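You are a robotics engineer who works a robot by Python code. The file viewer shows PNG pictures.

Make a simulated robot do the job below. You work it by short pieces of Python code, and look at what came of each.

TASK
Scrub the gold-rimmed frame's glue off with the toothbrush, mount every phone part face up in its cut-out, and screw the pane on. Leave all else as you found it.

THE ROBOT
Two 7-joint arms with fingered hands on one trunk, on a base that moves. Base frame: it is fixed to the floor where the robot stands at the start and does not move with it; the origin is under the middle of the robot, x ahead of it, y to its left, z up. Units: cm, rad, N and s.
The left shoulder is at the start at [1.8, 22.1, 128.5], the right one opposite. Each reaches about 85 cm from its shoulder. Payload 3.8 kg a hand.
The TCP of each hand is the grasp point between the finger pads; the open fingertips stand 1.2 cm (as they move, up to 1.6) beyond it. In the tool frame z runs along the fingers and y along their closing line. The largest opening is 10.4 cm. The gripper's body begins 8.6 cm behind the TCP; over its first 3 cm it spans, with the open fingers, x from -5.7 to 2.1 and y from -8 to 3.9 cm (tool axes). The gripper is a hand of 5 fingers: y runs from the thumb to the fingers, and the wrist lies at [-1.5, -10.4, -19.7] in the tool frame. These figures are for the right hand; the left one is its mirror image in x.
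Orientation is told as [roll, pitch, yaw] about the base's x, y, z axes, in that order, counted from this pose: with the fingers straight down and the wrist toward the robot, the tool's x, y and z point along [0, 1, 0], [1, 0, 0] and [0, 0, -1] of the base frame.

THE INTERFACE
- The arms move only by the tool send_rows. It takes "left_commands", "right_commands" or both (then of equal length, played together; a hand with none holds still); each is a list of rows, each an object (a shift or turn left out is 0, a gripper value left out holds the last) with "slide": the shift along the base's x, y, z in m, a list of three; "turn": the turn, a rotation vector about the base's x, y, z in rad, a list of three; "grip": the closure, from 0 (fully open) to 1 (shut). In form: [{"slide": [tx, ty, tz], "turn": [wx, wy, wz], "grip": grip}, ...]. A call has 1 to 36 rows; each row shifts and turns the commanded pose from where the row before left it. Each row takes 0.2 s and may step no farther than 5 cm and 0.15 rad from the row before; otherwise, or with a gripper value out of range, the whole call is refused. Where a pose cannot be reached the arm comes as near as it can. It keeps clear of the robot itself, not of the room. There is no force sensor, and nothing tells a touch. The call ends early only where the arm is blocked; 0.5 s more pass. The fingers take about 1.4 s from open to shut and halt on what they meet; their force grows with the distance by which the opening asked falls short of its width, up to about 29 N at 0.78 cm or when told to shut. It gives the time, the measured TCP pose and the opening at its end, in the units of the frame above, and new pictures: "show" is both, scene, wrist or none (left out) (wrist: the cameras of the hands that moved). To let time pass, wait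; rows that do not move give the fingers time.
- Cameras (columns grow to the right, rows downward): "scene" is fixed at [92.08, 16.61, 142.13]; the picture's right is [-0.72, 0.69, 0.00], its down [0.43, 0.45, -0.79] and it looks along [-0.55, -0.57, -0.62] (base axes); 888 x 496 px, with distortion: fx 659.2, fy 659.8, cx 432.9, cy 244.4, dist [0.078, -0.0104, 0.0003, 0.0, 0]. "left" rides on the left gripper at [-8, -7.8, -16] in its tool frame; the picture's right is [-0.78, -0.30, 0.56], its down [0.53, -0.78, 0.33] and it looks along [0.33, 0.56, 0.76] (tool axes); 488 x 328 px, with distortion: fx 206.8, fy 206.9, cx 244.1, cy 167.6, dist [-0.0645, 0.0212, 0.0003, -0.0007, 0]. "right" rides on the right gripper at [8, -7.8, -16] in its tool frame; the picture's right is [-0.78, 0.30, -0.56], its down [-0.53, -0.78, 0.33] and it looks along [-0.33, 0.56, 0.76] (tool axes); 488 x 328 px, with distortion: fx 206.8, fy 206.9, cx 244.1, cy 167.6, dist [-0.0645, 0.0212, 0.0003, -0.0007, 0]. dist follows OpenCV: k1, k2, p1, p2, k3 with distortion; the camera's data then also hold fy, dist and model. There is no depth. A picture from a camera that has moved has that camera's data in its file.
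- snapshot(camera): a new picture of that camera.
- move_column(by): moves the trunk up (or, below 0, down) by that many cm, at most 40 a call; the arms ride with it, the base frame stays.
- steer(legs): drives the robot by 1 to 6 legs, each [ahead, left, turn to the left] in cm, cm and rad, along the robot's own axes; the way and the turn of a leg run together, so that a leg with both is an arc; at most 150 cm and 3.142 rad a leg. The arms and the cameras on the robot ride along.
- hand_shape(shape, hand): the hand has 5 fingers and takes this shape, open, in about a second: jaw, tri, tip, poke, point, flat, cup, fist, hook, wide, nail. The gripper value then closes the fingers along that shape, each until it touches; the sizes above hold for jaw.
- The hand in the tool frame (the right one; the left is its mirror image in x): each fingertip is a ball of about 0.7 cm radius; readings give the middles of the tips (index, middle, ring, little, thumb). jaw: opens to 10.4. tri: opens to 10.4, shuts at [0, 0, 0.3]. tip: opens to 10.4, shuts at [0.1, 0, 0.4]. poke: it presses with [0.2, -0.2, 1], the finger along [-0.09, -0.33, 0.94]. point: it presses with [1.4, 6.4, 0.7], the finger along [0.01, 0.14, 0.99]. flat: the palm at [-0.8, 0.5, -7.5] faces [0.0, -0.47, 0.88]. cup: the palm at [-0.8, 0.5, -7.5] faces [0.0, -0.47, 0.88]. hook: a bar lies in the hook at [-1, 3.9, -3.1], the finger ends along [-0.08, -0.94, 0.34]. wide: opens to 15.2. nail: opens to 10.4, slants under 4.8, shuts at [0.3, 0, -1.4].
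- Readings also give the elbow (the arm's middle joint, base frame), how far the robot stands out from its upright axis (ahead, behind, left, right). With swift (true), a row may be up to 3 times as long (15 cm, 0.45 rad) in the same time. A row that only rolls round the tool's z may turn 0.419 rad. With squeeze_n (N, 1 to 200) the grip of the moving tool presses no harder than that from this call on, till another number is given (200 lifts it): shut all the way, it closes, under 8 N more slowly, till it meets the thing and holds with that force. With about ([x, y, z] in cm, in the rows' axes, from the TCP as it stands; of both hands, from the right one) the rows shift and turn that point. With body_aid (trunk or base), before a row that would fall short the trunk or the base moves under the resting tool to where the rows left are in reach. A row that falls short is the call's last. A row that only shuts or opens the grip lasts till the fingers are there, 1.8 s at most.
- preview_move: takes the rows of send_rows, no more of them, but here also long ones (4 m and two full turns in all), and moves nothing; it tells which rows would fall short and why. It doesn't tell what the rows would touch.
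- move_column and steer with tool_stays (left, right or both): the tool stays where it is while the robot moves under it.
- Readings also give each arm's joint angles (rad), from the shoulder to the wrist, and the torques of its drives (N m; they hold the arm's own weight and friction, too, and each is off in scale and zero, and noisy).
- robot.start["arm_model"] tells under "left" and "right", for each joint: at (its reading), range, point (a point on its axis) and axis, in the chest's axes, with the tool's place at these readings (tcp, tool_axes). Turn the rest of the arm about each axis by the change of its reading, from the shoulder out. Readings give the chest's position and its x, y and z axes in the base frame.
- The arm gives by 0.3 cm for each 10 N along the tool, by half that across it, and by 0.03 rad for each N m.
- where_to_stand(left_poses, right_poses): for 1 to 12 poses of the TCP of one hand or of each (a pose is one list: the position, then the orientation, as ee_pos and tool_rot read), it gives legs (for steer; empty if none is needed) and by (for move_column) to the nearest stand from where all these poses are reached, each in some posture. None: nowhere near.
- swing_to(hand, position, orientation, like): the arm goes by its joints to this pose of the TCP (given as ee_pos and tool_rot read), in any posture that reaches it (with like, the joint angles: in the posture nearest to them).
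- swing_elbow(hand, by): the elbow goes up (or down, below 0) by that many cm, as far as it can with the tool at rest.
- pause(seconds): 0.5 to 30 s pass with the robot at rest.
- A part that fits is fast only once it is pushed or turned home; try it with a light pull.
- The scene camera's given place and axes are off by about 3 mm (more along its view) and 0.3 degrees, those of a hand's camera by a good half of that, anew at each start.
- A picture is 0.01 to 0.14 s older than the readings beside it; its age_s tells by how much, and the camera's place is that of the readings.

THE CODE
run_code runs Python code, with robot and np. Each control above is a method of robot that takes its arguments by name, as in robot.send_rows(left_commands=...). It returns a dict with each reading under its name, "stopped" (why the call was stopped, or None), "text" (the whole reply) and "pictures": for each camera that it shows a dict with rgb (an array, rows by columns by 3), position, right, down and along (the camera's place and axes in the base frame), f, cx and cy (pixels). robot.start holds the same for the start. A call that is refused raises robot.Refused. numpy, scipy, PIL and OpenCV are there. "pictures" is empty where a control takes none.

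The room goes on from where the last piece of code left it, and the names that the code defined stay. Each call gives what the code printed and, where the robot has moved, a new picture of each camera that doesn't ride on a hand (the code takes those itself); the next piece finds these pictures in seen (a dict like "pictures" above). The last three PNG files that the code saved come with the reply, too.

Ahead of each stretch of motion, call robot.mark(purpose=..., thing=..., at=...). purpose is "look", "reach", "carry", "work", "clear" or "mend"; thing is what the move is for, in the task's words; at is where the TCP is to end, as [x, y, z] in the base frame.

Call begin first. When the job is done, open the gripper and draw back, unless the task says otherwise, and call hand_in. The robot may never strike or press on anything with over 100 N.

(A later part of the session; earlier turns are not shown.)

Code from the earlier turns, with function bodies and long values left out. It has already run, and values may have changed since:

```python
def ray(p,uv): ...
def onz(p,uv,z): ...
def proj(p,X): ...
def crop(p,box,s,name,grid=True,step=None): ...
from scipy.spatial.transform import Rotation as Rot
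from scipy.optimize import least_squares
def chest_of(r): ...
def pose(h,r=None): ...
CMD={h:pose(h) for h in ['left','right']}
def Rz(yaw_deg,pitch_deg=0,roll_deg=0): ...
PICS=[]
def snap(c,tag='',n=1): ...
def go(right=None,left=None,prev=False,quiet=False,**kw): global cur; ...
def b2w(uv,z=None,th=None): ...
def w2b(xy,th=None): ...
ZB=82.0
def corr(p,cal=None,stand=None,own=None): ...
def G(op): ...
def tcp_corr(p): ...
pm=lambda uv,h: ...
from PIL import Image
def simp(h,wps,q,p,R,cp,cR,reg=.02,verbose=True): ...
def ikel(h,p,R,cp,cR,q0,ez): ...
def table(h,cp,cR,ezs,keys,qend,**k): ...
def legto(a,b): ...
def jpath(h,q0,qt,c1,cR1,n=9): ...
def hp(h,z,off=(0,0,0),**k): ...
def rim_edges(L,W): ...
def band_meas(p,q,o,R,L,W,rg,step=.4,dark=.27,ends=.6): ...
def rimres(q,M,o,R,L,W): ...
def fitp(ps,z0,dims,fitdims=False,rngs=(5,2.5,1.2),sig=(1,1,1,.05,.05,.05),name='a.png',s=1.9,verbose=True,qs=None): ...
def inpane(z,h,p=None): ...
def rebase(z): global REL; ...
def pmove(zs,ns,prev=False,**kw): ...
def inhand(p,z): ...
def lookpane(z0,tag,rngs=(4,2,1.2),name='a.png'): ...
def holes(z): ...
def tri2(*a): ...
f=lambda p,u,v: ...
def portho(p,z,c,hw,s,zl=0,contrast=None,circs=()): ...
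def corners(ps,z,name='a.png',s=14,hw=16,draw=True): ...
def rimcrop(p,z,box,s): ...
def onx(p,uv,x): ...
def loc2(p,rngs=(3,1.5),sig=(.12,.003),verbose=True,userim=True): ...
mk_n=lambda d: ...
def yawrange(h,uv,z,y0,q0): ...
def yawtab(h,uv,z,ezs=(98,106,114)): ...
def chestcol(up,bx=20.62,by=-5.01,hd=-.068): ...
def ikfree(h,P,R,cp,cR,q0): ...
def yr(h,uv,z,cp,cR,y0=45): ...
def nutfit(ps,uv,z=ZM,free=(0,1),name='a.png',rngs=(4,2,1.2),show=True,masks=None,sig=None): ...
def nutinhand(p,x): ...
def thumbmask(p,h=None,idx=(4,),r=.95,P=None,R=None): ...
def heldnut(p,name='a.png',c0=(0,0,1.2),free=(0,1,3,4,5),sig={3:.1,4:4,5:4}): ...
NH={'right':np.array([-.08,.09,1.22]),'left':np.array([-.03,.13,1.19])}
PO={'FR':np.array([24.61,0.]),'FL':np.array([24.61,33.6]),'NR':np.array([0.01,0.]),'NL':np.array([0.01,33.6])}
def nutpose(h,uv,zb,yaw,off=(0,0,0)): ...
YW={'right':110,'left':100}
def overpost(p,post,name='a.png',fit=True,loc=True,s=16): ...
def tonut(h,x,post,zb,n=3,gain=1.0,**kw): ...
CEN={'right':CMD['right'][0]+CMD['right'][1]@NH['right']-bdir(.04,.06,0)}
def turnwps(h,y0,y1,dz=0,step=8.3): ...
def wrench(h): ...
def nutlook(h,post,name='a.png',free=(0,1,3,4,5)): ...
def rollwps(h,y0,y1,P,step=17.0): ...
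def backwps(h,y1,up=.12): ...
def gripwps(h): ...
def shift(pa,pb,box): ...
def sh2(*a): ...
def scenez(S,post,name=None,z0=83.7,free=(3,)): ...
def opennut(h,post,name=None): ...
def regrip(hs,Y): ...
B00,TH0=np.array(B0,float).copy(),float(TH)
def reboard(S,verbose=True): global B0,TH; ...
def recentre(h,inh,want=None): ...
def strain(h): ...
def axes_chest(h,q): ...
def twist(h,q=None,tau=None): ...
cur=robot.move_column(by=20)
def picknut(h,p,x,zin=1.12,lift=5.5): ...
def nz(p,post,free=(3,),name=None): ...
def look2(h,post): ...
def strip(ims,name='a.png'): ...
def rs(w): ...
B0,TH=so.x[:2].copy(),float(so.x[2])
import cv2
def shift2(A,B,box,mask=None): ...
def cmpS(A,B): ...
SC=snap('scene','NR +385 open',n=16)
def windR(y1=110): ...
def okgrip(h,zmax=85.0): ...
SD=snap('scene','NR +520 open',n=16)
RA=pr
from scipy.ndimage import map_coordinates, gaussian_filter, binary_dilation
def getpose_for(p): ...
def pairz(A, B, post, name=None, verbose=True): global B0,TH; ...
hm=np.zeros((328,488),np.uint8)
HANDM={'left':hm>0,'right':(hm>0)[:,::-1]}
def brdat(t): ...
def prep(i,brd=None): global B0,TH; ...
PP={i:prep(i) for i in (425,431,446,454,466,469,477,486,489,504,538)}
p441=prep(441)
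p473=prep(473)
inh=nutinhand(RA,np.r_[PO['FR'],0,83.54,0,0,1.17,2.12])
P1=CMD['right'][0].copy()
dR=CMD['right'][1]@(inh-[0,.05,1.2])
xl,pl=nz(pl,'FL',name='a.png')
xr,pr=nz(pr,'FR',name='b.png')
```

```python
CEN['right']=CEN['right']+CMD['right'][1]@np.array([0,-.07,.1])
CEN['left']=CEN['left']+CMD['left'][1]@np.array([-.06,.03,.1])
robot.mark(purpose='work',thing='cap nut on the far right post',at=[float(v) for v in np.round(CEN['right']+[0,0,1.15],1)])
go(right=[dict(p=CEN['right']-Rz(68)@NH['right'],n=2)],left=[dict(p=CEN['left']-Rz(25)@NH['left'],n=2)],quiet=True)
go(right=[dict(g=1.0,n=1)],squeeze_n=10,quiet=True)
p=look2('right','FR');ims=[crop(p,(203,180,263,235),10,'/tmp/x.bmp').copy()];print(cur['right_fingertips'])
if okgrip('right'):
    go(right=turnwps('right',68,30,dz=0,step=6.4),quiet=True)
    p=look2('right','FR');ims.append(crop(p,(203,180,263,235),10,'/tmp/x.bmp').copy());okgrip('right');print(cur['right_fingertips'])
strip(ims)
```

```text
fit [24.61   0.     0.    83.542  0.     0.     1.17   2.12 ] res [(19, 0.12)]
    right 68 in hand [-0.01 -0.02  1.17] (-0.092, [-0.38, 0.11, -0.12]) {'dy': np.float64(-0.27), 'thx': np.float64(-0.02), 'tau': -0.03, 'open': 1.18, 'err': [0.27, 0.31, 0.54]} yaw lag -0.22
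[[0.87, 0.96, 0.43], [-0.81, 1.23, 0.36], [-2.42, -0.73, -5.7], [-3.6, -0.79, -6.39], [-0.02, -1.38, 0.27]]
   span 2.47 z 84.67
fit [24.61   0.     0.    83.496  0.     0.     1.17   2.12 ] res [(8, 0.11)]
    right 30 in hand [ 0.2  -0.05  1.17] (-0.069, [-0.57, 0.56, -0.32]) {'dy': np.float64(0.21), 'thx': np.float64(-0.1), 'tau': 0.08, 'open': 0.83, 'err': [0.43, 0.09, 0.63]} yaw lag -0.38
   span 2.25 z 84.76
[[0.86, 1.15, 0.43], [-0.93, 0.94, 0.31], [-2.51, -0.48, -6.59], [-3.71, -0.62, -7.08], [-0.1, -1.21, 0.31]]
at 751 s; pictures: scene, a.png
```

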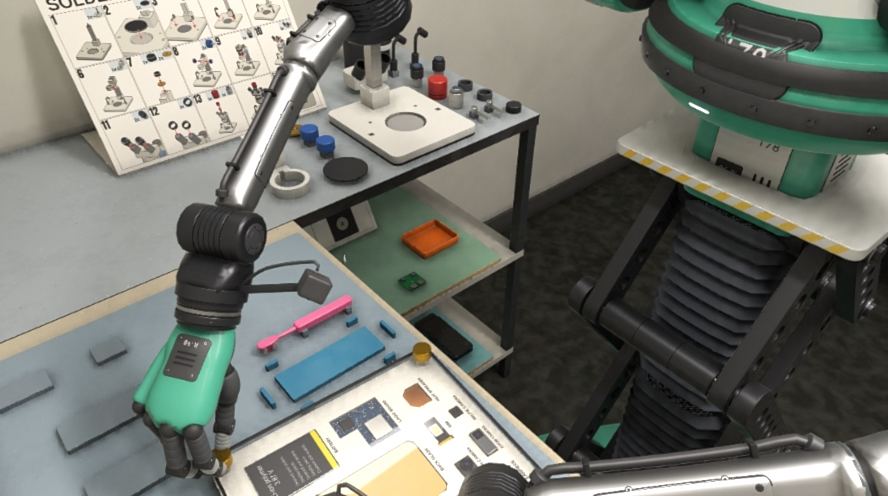

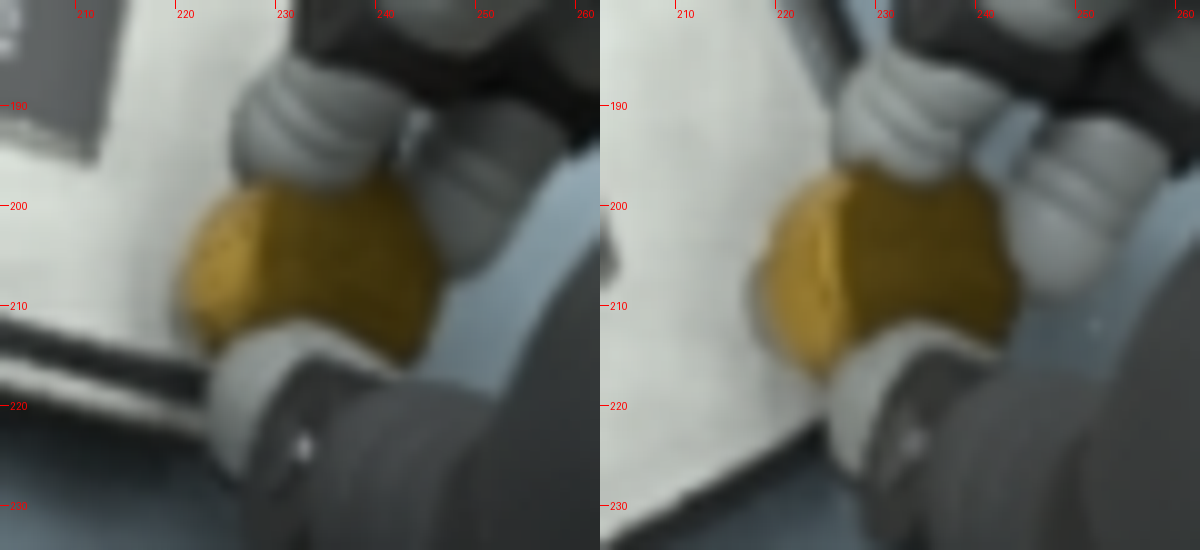

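```python
print(cur['t'],YW,strain('right'),strain('left'))
P0=CMD['right'][0].copy()
Pend=np.array([70.,-36.,98.])
wr=[dict(p=P0+[0,0,.15],n=3,g0=G(1.2),g=G(3.6)),dict(p=P0+[0,0,4],n=3),dict(p=Pend,R=Rz(15),n=6)]
r=go(right=wr,prev=True)
if 'every row' in r['text']:
    robot.mark(purpose='clear',thing='cap nut on the far right post',at=[float(v) for v in Pend])
    go(right=wr);YW['right']=15
    SF=snap('scene','FR after',n=16);b0,th0=B0.copy(),TH;reboard(SF);print(B0-b0,np.degrees(TH-th0))
    xs=scenez(SF,'FR');xs=scenez(SF,'NR')
    for nm,box in (('FR top',(208,444,232,456)),('FR mid',(208,458,234,468)),('FR bottom',(210,466,234,476)),('battery corner',(240,455,275,480)),('battery label',(300,428,340,470)),('fixed',(255,300,350,352))):
        print(nm,shift2(SD,SF,box))
    q=corr(SF);print('px per cm z',proj(q,b2w(PO['FR'],84.0))-proj(q,b2w(PO['FR'],85.0)))
    m=Image.new('RGB',(1860,620))
    for k,s_ in enumerate((SC,SD,SF)): m.paste(crop(s_,(200,440,240,480),15,'/tmp/x.bmp'),(620*k,0))
    m.save('a.png')
```

```text
751.2 {'right': 30, 'left': 25} {'dy': np.float64(0.21), 'thx': np.float64(-0.1), 'tau': 0.08, 'open': 0.83, 'err': [0.43, 0.09, 0.63]} {'dy': np.float64(-0.06), 'thx': np.float64(0.05), 'tau': -0.05, 'open': 2.73, 'err': [-0.13, 0.11, 0.42]}
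preview 12 every row is in reach
right fingertips at the last pose, as now bent (base frame): [[71.1, -34.7, 98.1], [71.4, -36.5, 98.2], [70.4, -38.4, 105.0], [70.6, -39.6, 105.5], [69.2, -36.2, 98.1]]
right t 755.7 pos [ 70.43 -35.77  98.49] err [0.43 0.23 0.49] rpy [ 0.5 -0.3 14.7] open 3.33 elbow [32.22, -54.7, 125.72] q [1.676, 1.229, -1.862, 1.864, 1.251, -0.728, 0.457] chest [19.03, -5.04, 125.99]
board 141 42 res 0.12 shift [-0.94 -0.2 ] turn deg -4.37
[-0.029  0.041] -0.2217714240213958
loc scene 141 44 res 0.10 0.16 [-0.06 -0.04 -0.04] [-0.   -0.01 -0.  ]
fit [24.61   0.     0.    83.522  0.     0.     1.17   2.12 ] res [(35, 0.12)]
loc scene 141 44 res 0.10 0.16 [-0.06 -0.04 -0.04] [-0.   -0.01 -0.  ]
fit [ 0.01  0.    0.   83.54  0.    0.    1.17  2.12] res [(28, 0.1)]
FR top (array([-0.369, -0.297]), 22.7)
FR mid (array([0.173, 0.091]), 19.2)
FR bottom (array([ 0.12 , -0.739]), 6.1)
battery corner (array([ 0.046, -0.512]), 7.1)
battery label (array([ 0.034, -0.251]), 7.4)
fixed (array([ 0.102, -0.046]), 10.3)
px per cm z [1.885 6.01 ]
at 756 s; pictures: scene, a.png
```

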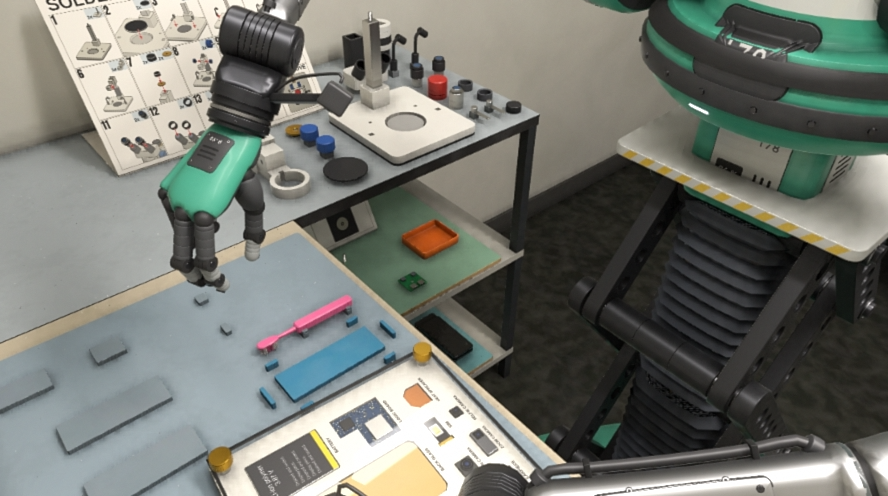

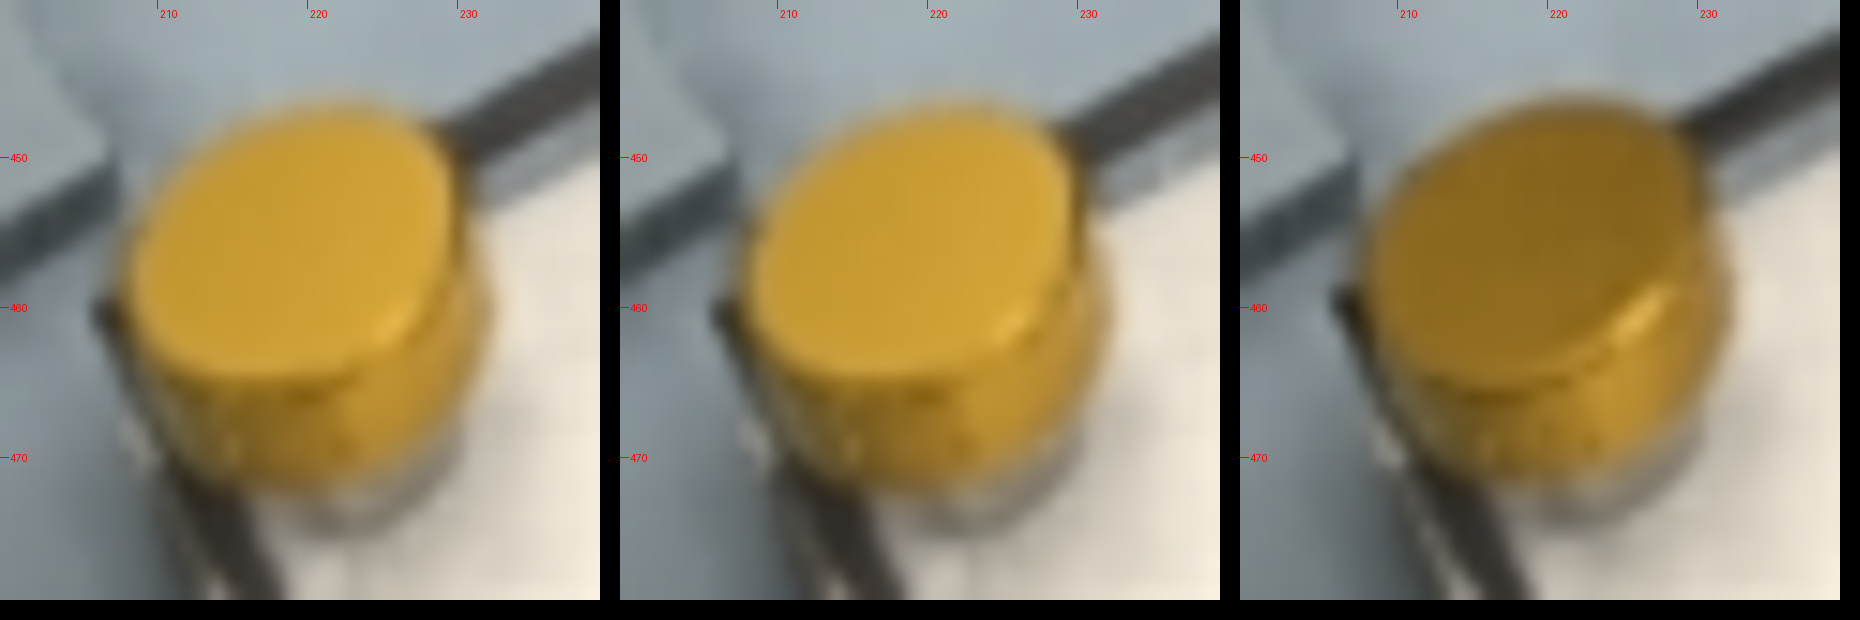

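```python
print(cur['t'],YW,pose('left')[0],strain('left'))
pl=snap('left','FL open',n=16);xl,pl=nz(pl,'FL',name='a.png');inh=nutinhand(pl,xl);print(inh,pl['own'],cur['left_fingertips'])
pl['brd']=(B0.copy(),TH);LB=pl
pr=snap('right','view',n=8)
q=corr(pr)
for k in PO: print(k,np.round(proj(q,b2w(PO[k],84.1)),1),np.round(proj(q,b2w(PO[k],83.6))-proj(q,b2w(PO[k],84.6)),1))
Image.fromarray(pr['rgb']).resize((976,656),Image.BICUBIC).save('b.png')
```

```text
755.7 {'right': 15, 'left': 25} [84.75  6.26 84.81] {'dy': np.float64(-0.06), 'thx': np.float64(0.05), 'tau': 0.02, 'open': 2.73, 'err': [-0.08, 0.16, 0.44]}
fit [24.61  33.6    0.    83.514  0.     0.     1.17   2.12 ] res [(30, 0.12)]
[-0.06  0.07  1.32] [-0.033 -0.043  0.122  0.     0.     0.   ] [[-0.79, 2.05, 0.42], [0.91, 2.11, 0.37], [2.49, -0.65, -5.54], [3.54, -0.81, -6.25], [0.05, -2.07, 0.24]]
FR [184.2 147.2] [-2.   2.5]
FL [ 57.3 -18.5] [1.2 6.7]
NR [-13.7 261.8] [ 5.  -0.3]
NL [-10000. -10000.] [0. 0.]
at 756 s; pictures: a.png, b.png
```

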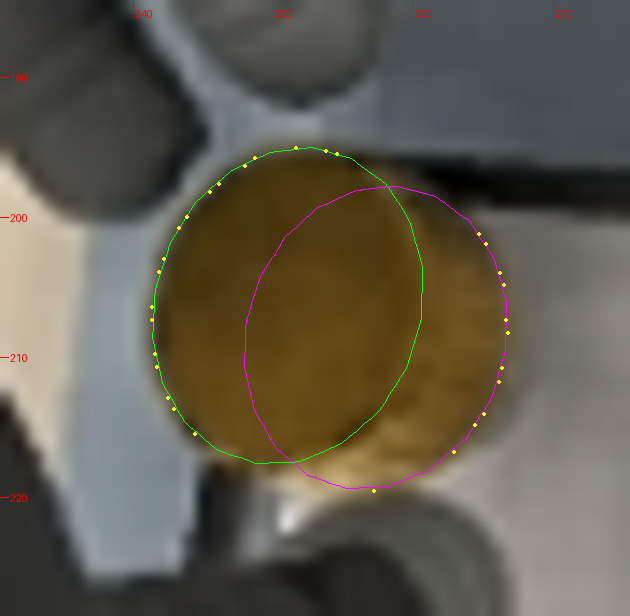

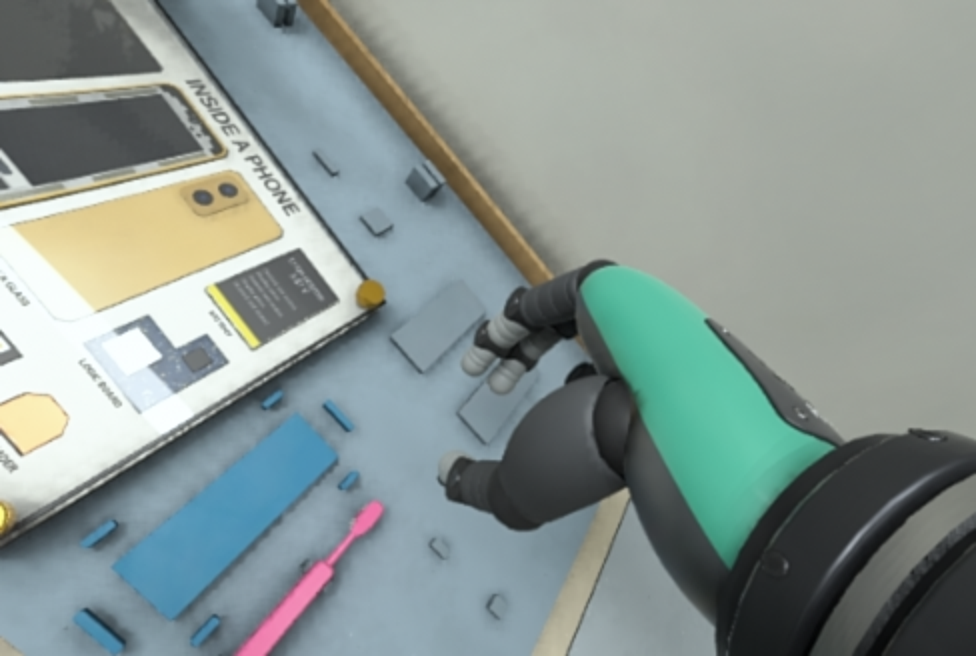

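```python
CEN['left']=CEN['left']+CMD['left'][1]@np.array([-.03,0,.08])
robot.mark(purpose='work',thing='cap nut on the far left post',at=[float(v) for v in np.round(CEN['left']+[0,0,1.15],1)])
go(left=[dict(p=CEN['left']-Rz(25)@NH['left'],n=1)],quiet=True);print(pose('left')[0])
go(left=[dict(g=1.0,n=1)],squeeze_n=7,quiet=True)
p=look2('left','FL');ims=[crop(p,(225,180,285,235),10,'/tmp/x.bmp').copy()];print(cur['left_fingertips'])
if okgrip('left'):
    go(left=turnwps('left',25,-15,dz=0.03,step=6.7),quiet=True)
    p=look2('left','FL');ims.append(crop(p,(225,180,285,235),10,'/tmp/x.bmp').copy());okgrip('left');print(cur['left_fingertips'])
strip(ims)
```

```text
[84.76  6.24 84.77]
fit [24.61  33.6    0.    83.488  0.     0.     1.17   2.12 ] res [(22, 0.11)]
    left 25 in hand [-0.07  0.05  1.3 ] (0.061, [-0.33, -0.33, 0.21]) {'dy': np.float64(-0.07), 'thx': np.float64(0.04), 'tau': 0.03, 'open': 1.12, 'err': [-0.1, 0.21, 0.49]} yaw lag 0.15
[[-0.92, 1.08, 0.49], [0.82, 1.15, 0.38], [2.55, -0.65, -6.02], [3.58, -0.65, -6.62], [0.04, -1.38, 0.34]]
   span 2.50 z 84.78
fit [24.61  33.6    0.    83.479  0.     0.     1.17   2.12 ] res [(15, 0.06)]
    left -15 in hand [-0.31  0.07  1.4 ] (0.015, [-0.47, -0.52, 0.26]) {'dy': np.float64(0.36), 'thx': np.float64(0.1), 'tau': 0.11, 'open': 0.62, 'err': [0.13, 0.44, 0.47]} yaw lag -0.13
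   span 2.29 z 84.79
[[-0.87, 1.21, 0.52], [0.94, 0.85, 0.27], [2.44, -0.44, -6.57], [3.54, -0.52, -7.01], [0.1, -1.26, 0.26]]
at 759 s; pictures: scene, a.png
```

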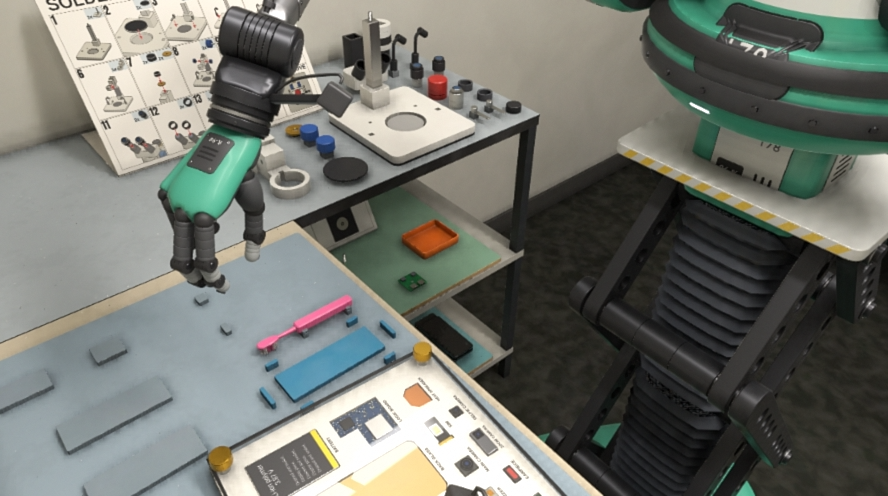

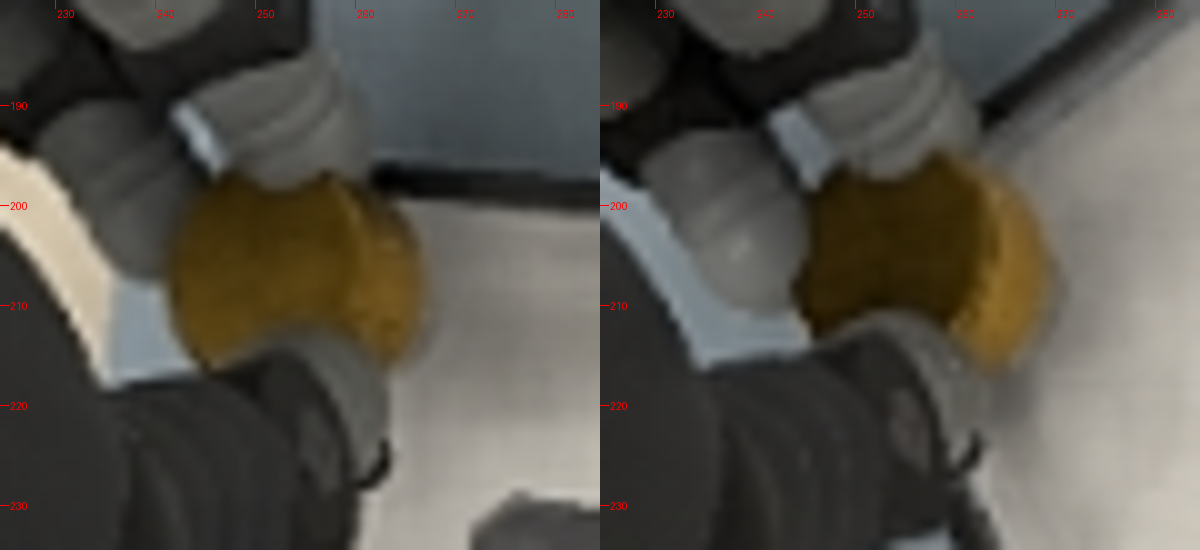

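```python
P0=CMD['left'][0].copy()
Pl=np.array([58.,22.,101.]);Pr=np.array([58.,-34.,101.])
wl=[dict(p=P0+[0,0,.15],n=3,g0=G(1.2),g=G(3.7)),dict(p=P0+[0,0,4],n=3),dict(p=Pl,R=Rz(-40),n=9,g0=G(3.7),g=0.0)]
wr=[dict(n=6),dict(p=Pr,R=Rz(35),n=9,g0=G(3.6),g=0.0)]
_=simp('left',wl,np.array(cur['left_joint angles']),*CMD['left'],*chest_of(cur))
_=simp('right',wr,np.array(cur['right_joint angles']),*CMD['right'],*chest_of(cur))
r=go(left=wl,right=wr,prev=True)
if 'every row' in r['text']:
    robot.mark(purpose='clear',thing='finished picture with its pane',at=[float(v) for v in Pl])
    go(left=wl,right=wr)
    pl=snap('left','final',n=8);pr=snap('right','final',n=8);SF=snap('scene','final',n=12)
    Image.fromarray(pl['rgb']).resize((1464,984),Image.BICUBIC).save('a.png');Image.fromarray(pr['rgb']).resize((1464,984),Image.BICUBIC).save('b.png')
```

```text
left [24.7 33.5] 84.5 [ 1.19  0.55 -1.54  1.14  0.91 -0.69  0.67] e 0.00 margin 0.95 elbow [ 50.  28. 115.] wrist [14. 36.] 104
left [24.7 33.5] 88.3 [ 1.24  0.6  -1.52  1.23  0.93 -0.77  0.67] e 0.00 margin 1.00 elbow [ 50.  29. 117.] wrist [14. 36.] 108
left [-4.2 45.3] 101.0 [ 1.32  1.8  -1.49  2.34  1.55 -0.73 -0.12] e 0.00 margin 0.18 elbow [ 23.  46. 127.] wrist [-12.  52.] 121
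right [ 16.1 -10.4] 98.0 [ 1.67  1.23 -1.87  1.87  1.24 -0.72  0.46] e 0.00 margin 0.65 elbow [ 32. -55. 126.] wrist [  7. -16.] 118
right [  4.  -10.1] 101.0 [ 1.71  1.6  -1.85  2.24  1.48 -0.79 -0.04] e 0.00 margin 0.27 elbow [ 22. -57. 125.] wrist [ -3. -18.] 121
preview 15 every row is in reach
left fingertips at the last pose, as now bent (base frame): [[58.3, 20.8, 100.9], [59.2, 22.4, 101.1], [59.3, 24.4, 107.9], [60.0, 25.4, 108.4], [57.1, 23.1, 101.1]]
right fingertips at the last pose, as now bent (base frame): [[59.9, -31.7, 101.0], [60.9, -33.2, 101.0], [59.2, -36.4, 107.0], [59.7, -37.3, 107.6], [56.2, -35.3, 101.1]]
right t 764.8 pos [ 58.33 -33.87 101.5 ] err [0.33 0.13 0.5 ] rpy [ 0.1 -0.6 34.5] open 9.74 elbow [21.92, -56.37, 125.33] q [1.684, 1.592, -1.798, 2.241, 1.489, -0.794, -0.024] chest [18.96, -4.97, 126.09]
left t 764.8 pos [ 58.12  22.15 101.38] err [0.12 0.15 0.38] rpy [ -0.2   0.2 -39.9] open 10.15 elbow [23.05, 46.07, 127.05] q [1.347, 1.801, -1.497, 2.33, 1.569, -0.757, -0.127] chest [18.96, -4.97, 126.09]
at 767 s; pictures: scene, a.png, b.png
```

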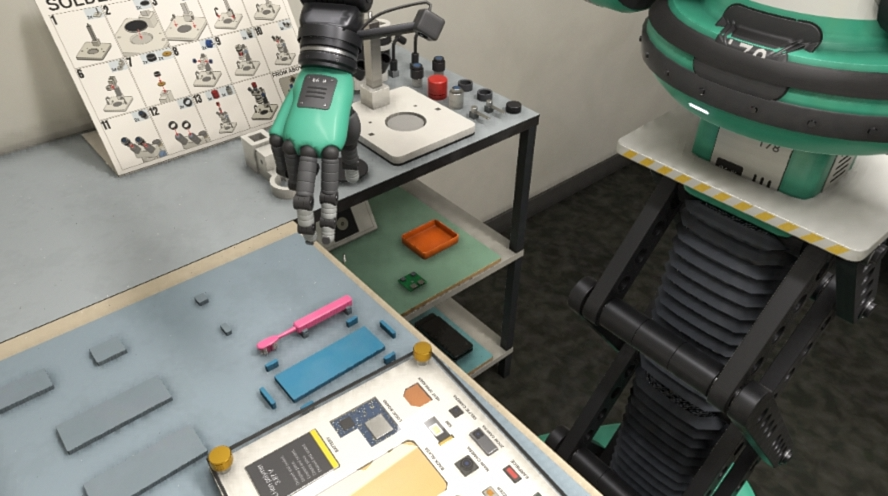

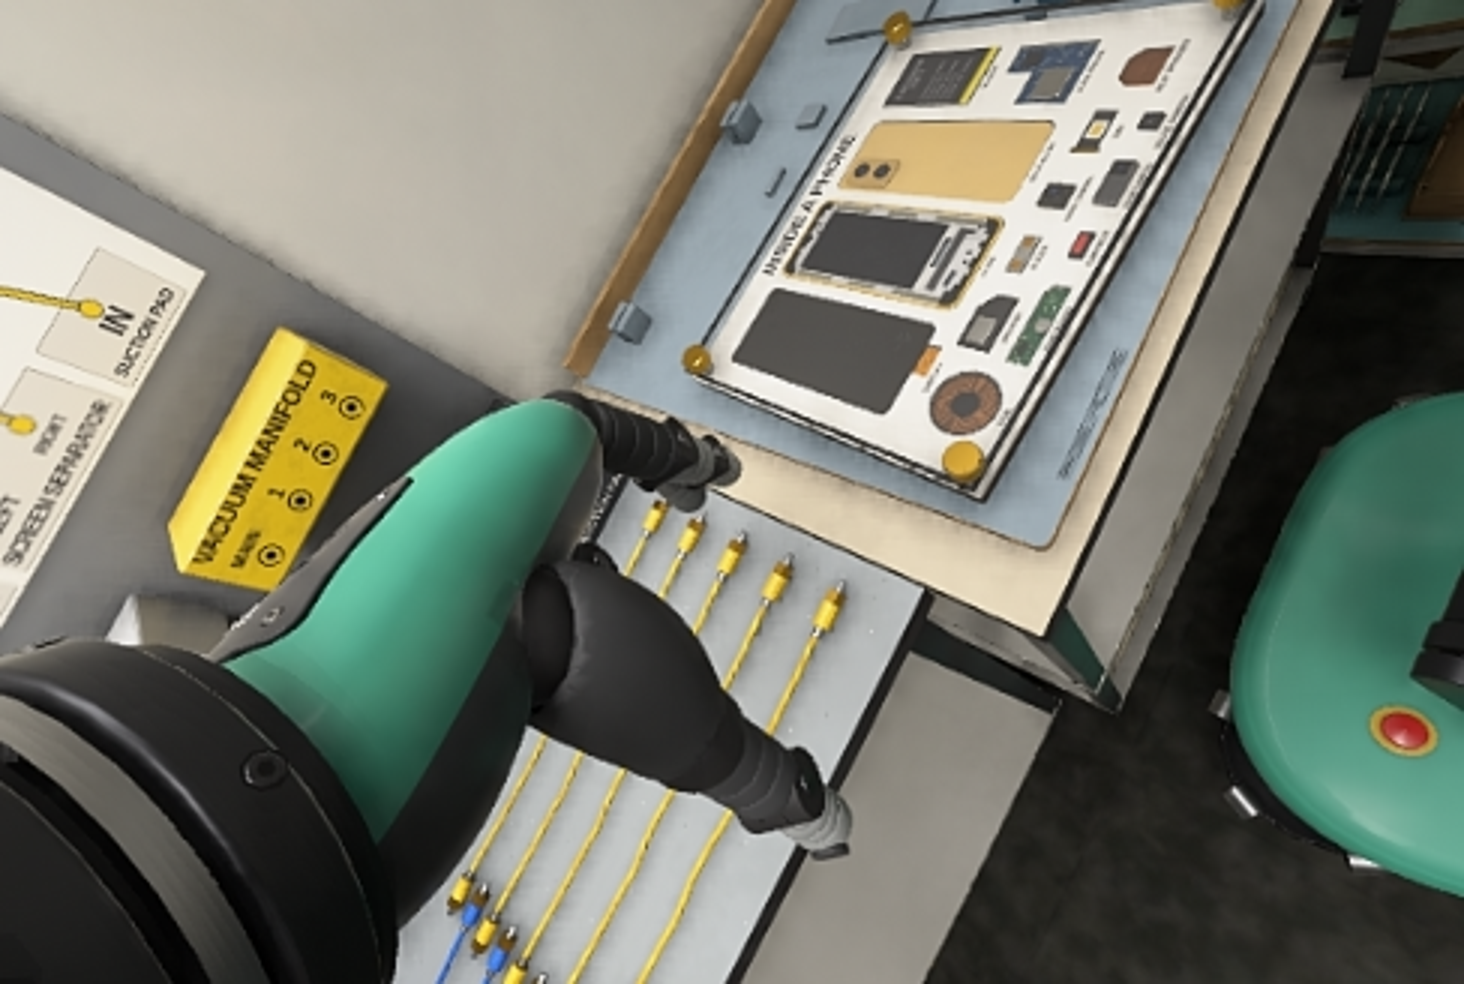

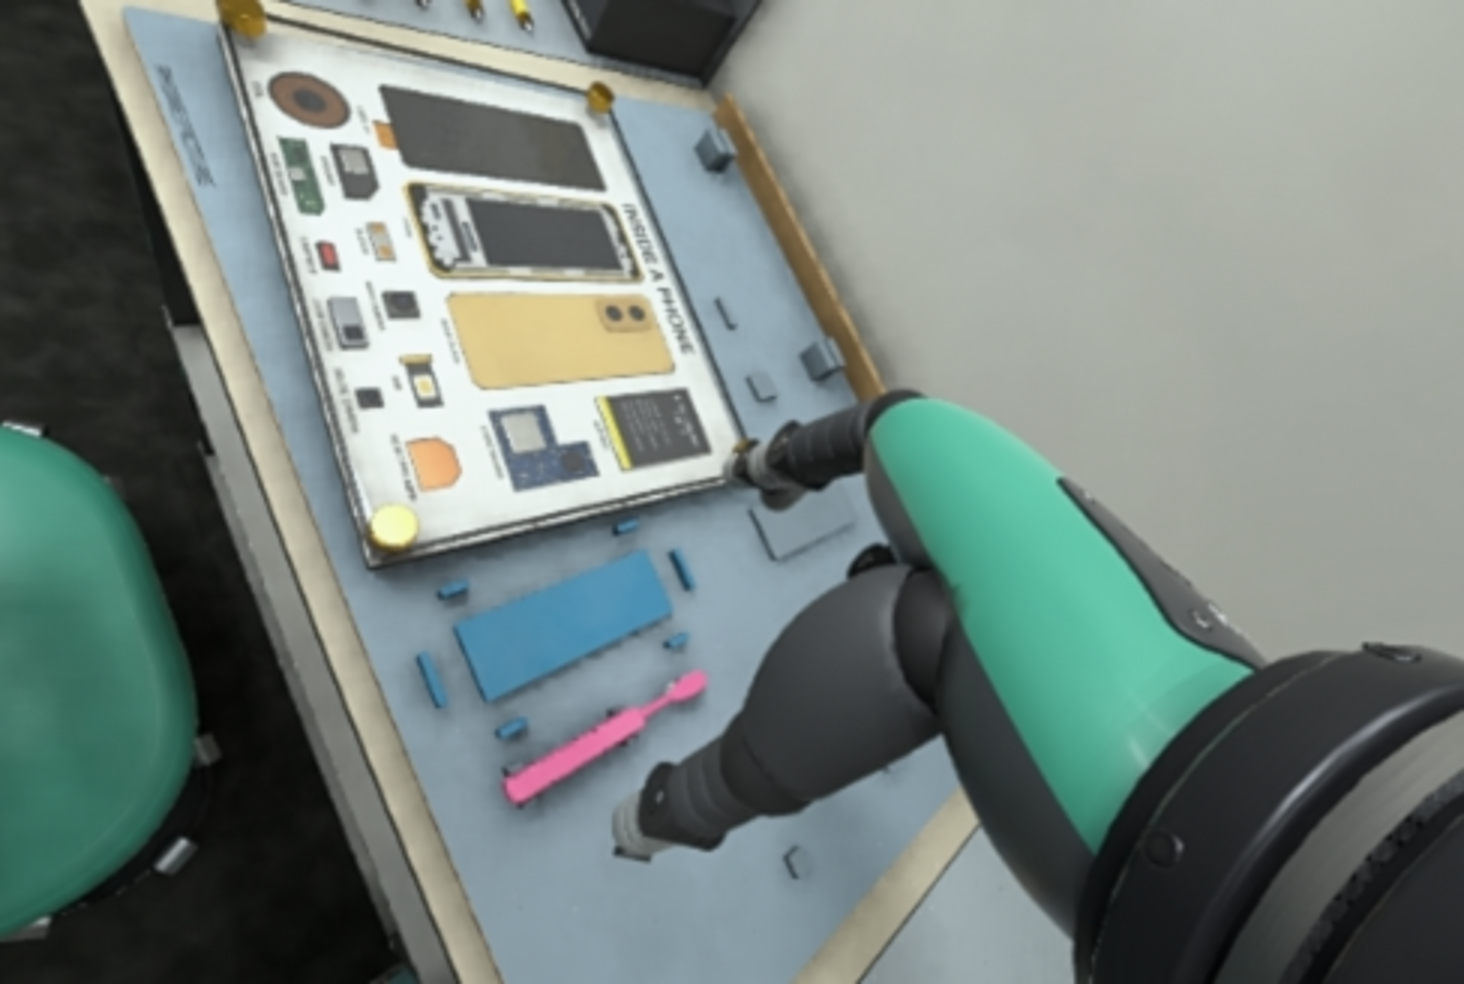

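```python
reboard(SF)
cshift=b2w([12.3,16.8],0)[:2]-(B00+Rot.from_rotvec([0,0,TH0]).apply([12.3,16.8,0])[:2]);print('centre shift',np.round(cshift,2))
print({k:np.round(np.linalg.norm(b2w(v,0)[:2]-(B00+Rot.from_rotvec([0,0,TH0]).apply([*v,0])[:2])),2) for k,v in PO.items()})
def topview(p,s=24):
    loc2(p,userim=False);q=corr(p)
    us=np.arange(26.5,-2,-1/s);vs=np.arange(35.5,-2,-1/s);U,V=np.meshgrid(us,vs,indexing='ij')
    uv=proj(q,b2w(np.c_[U.ravel(),V.ravel()],ZB)).astype(np.float32).reshape(*U.shape,2)
    im=Image.fromarray(cv2.remap(p['rgb'],uv[...,0],uv[...,1],cv2.INTER_CUBIC));return im
a,b=topview(pl),topview(pr)
m=Image.new('RGB',(a.width*2,a.height));m.paste(a,(0,0));m.paste(b,(a.width,0));m.save('a.png')
s0=robot.start['pictures']['scene']['rgb']
m=Image.new('RGB',(888*2,496));m.paste(Image.fromarray(s0),(0,0));m.paste(Image.fromarray(SF['rgb']),(888,0));m.save('b.png')
xs=scenez(SF,'FR');xs=scenez(SF,'NR')
```

```text
board 172 53 res 0.10 shift [-1.   -0.23] turn deg -4.47
centre shift [ 0.2  -1.33]
{'FR': np.float64(2.46), 'FL': np.float64(2.8), 'NR': np.float64(1.02), 'NL': np.float64(1.69)}
loc left 423 0 res 0.10 0.00 [0.01 0.02 0.17] [-0.02  0.12 -0.02]
loc right 348 0 res 0.08 0.00 [-0.12  0.05  0.07] [-0.04 -0.05 -0.1 ]
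loc scene 172 55 res 0.09 0.16 [-0.05 -0.03 -0.03] [-0.01 -0.01 -0.  ]
fit [24.61   0.     0.    83.529  0.     0.     1.17   2.12 ] res [(39, 0.09)]
loc scene 172 55 res 0.09 0.16 [-0.05 -0.03 -0.03] [-0.01 -0.01 -0.  ]
fit [ 0.01   0.     0.    83.535  0.     0.     1.17   2.12 ] res [(27, 0.09)]
at 767 s; pictures: a.png, b.png
```

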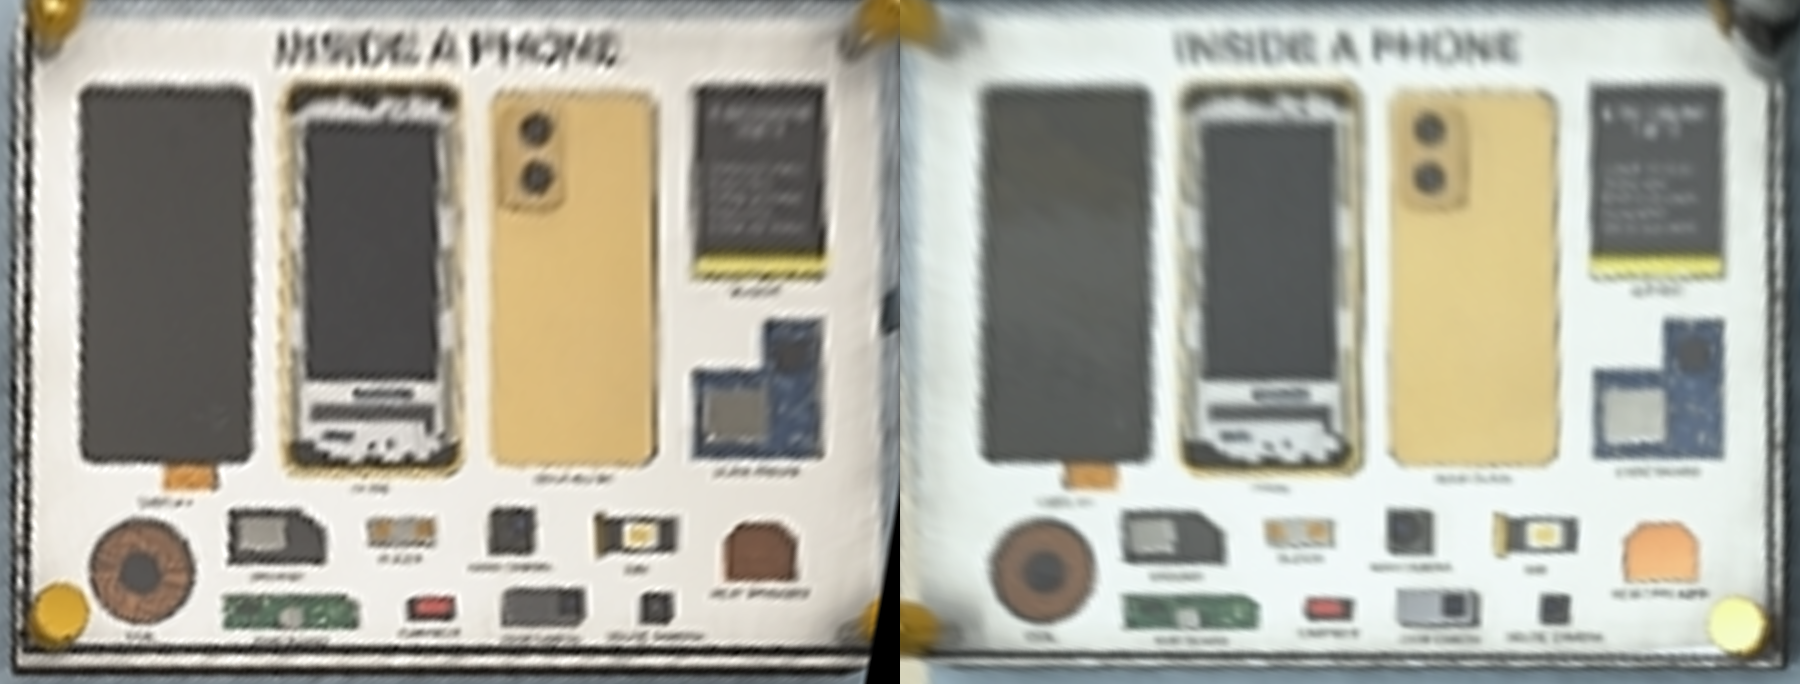

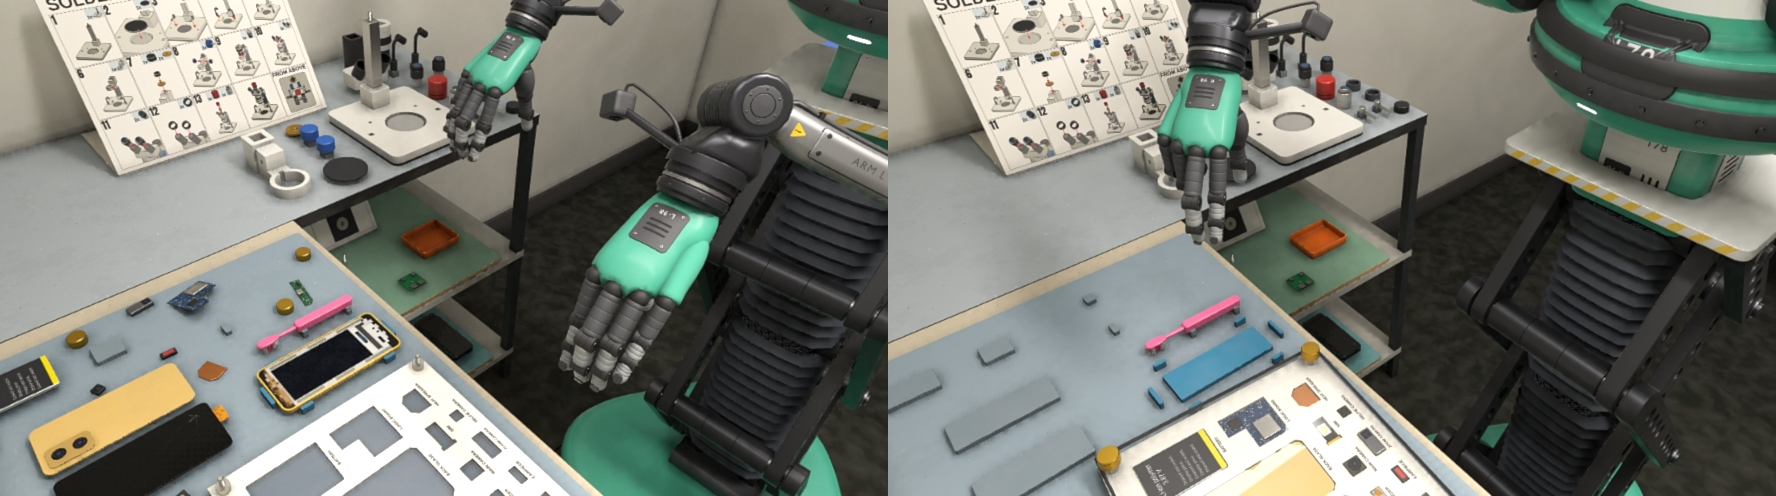

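Request:
hand_in()

```text
Handed in.
```

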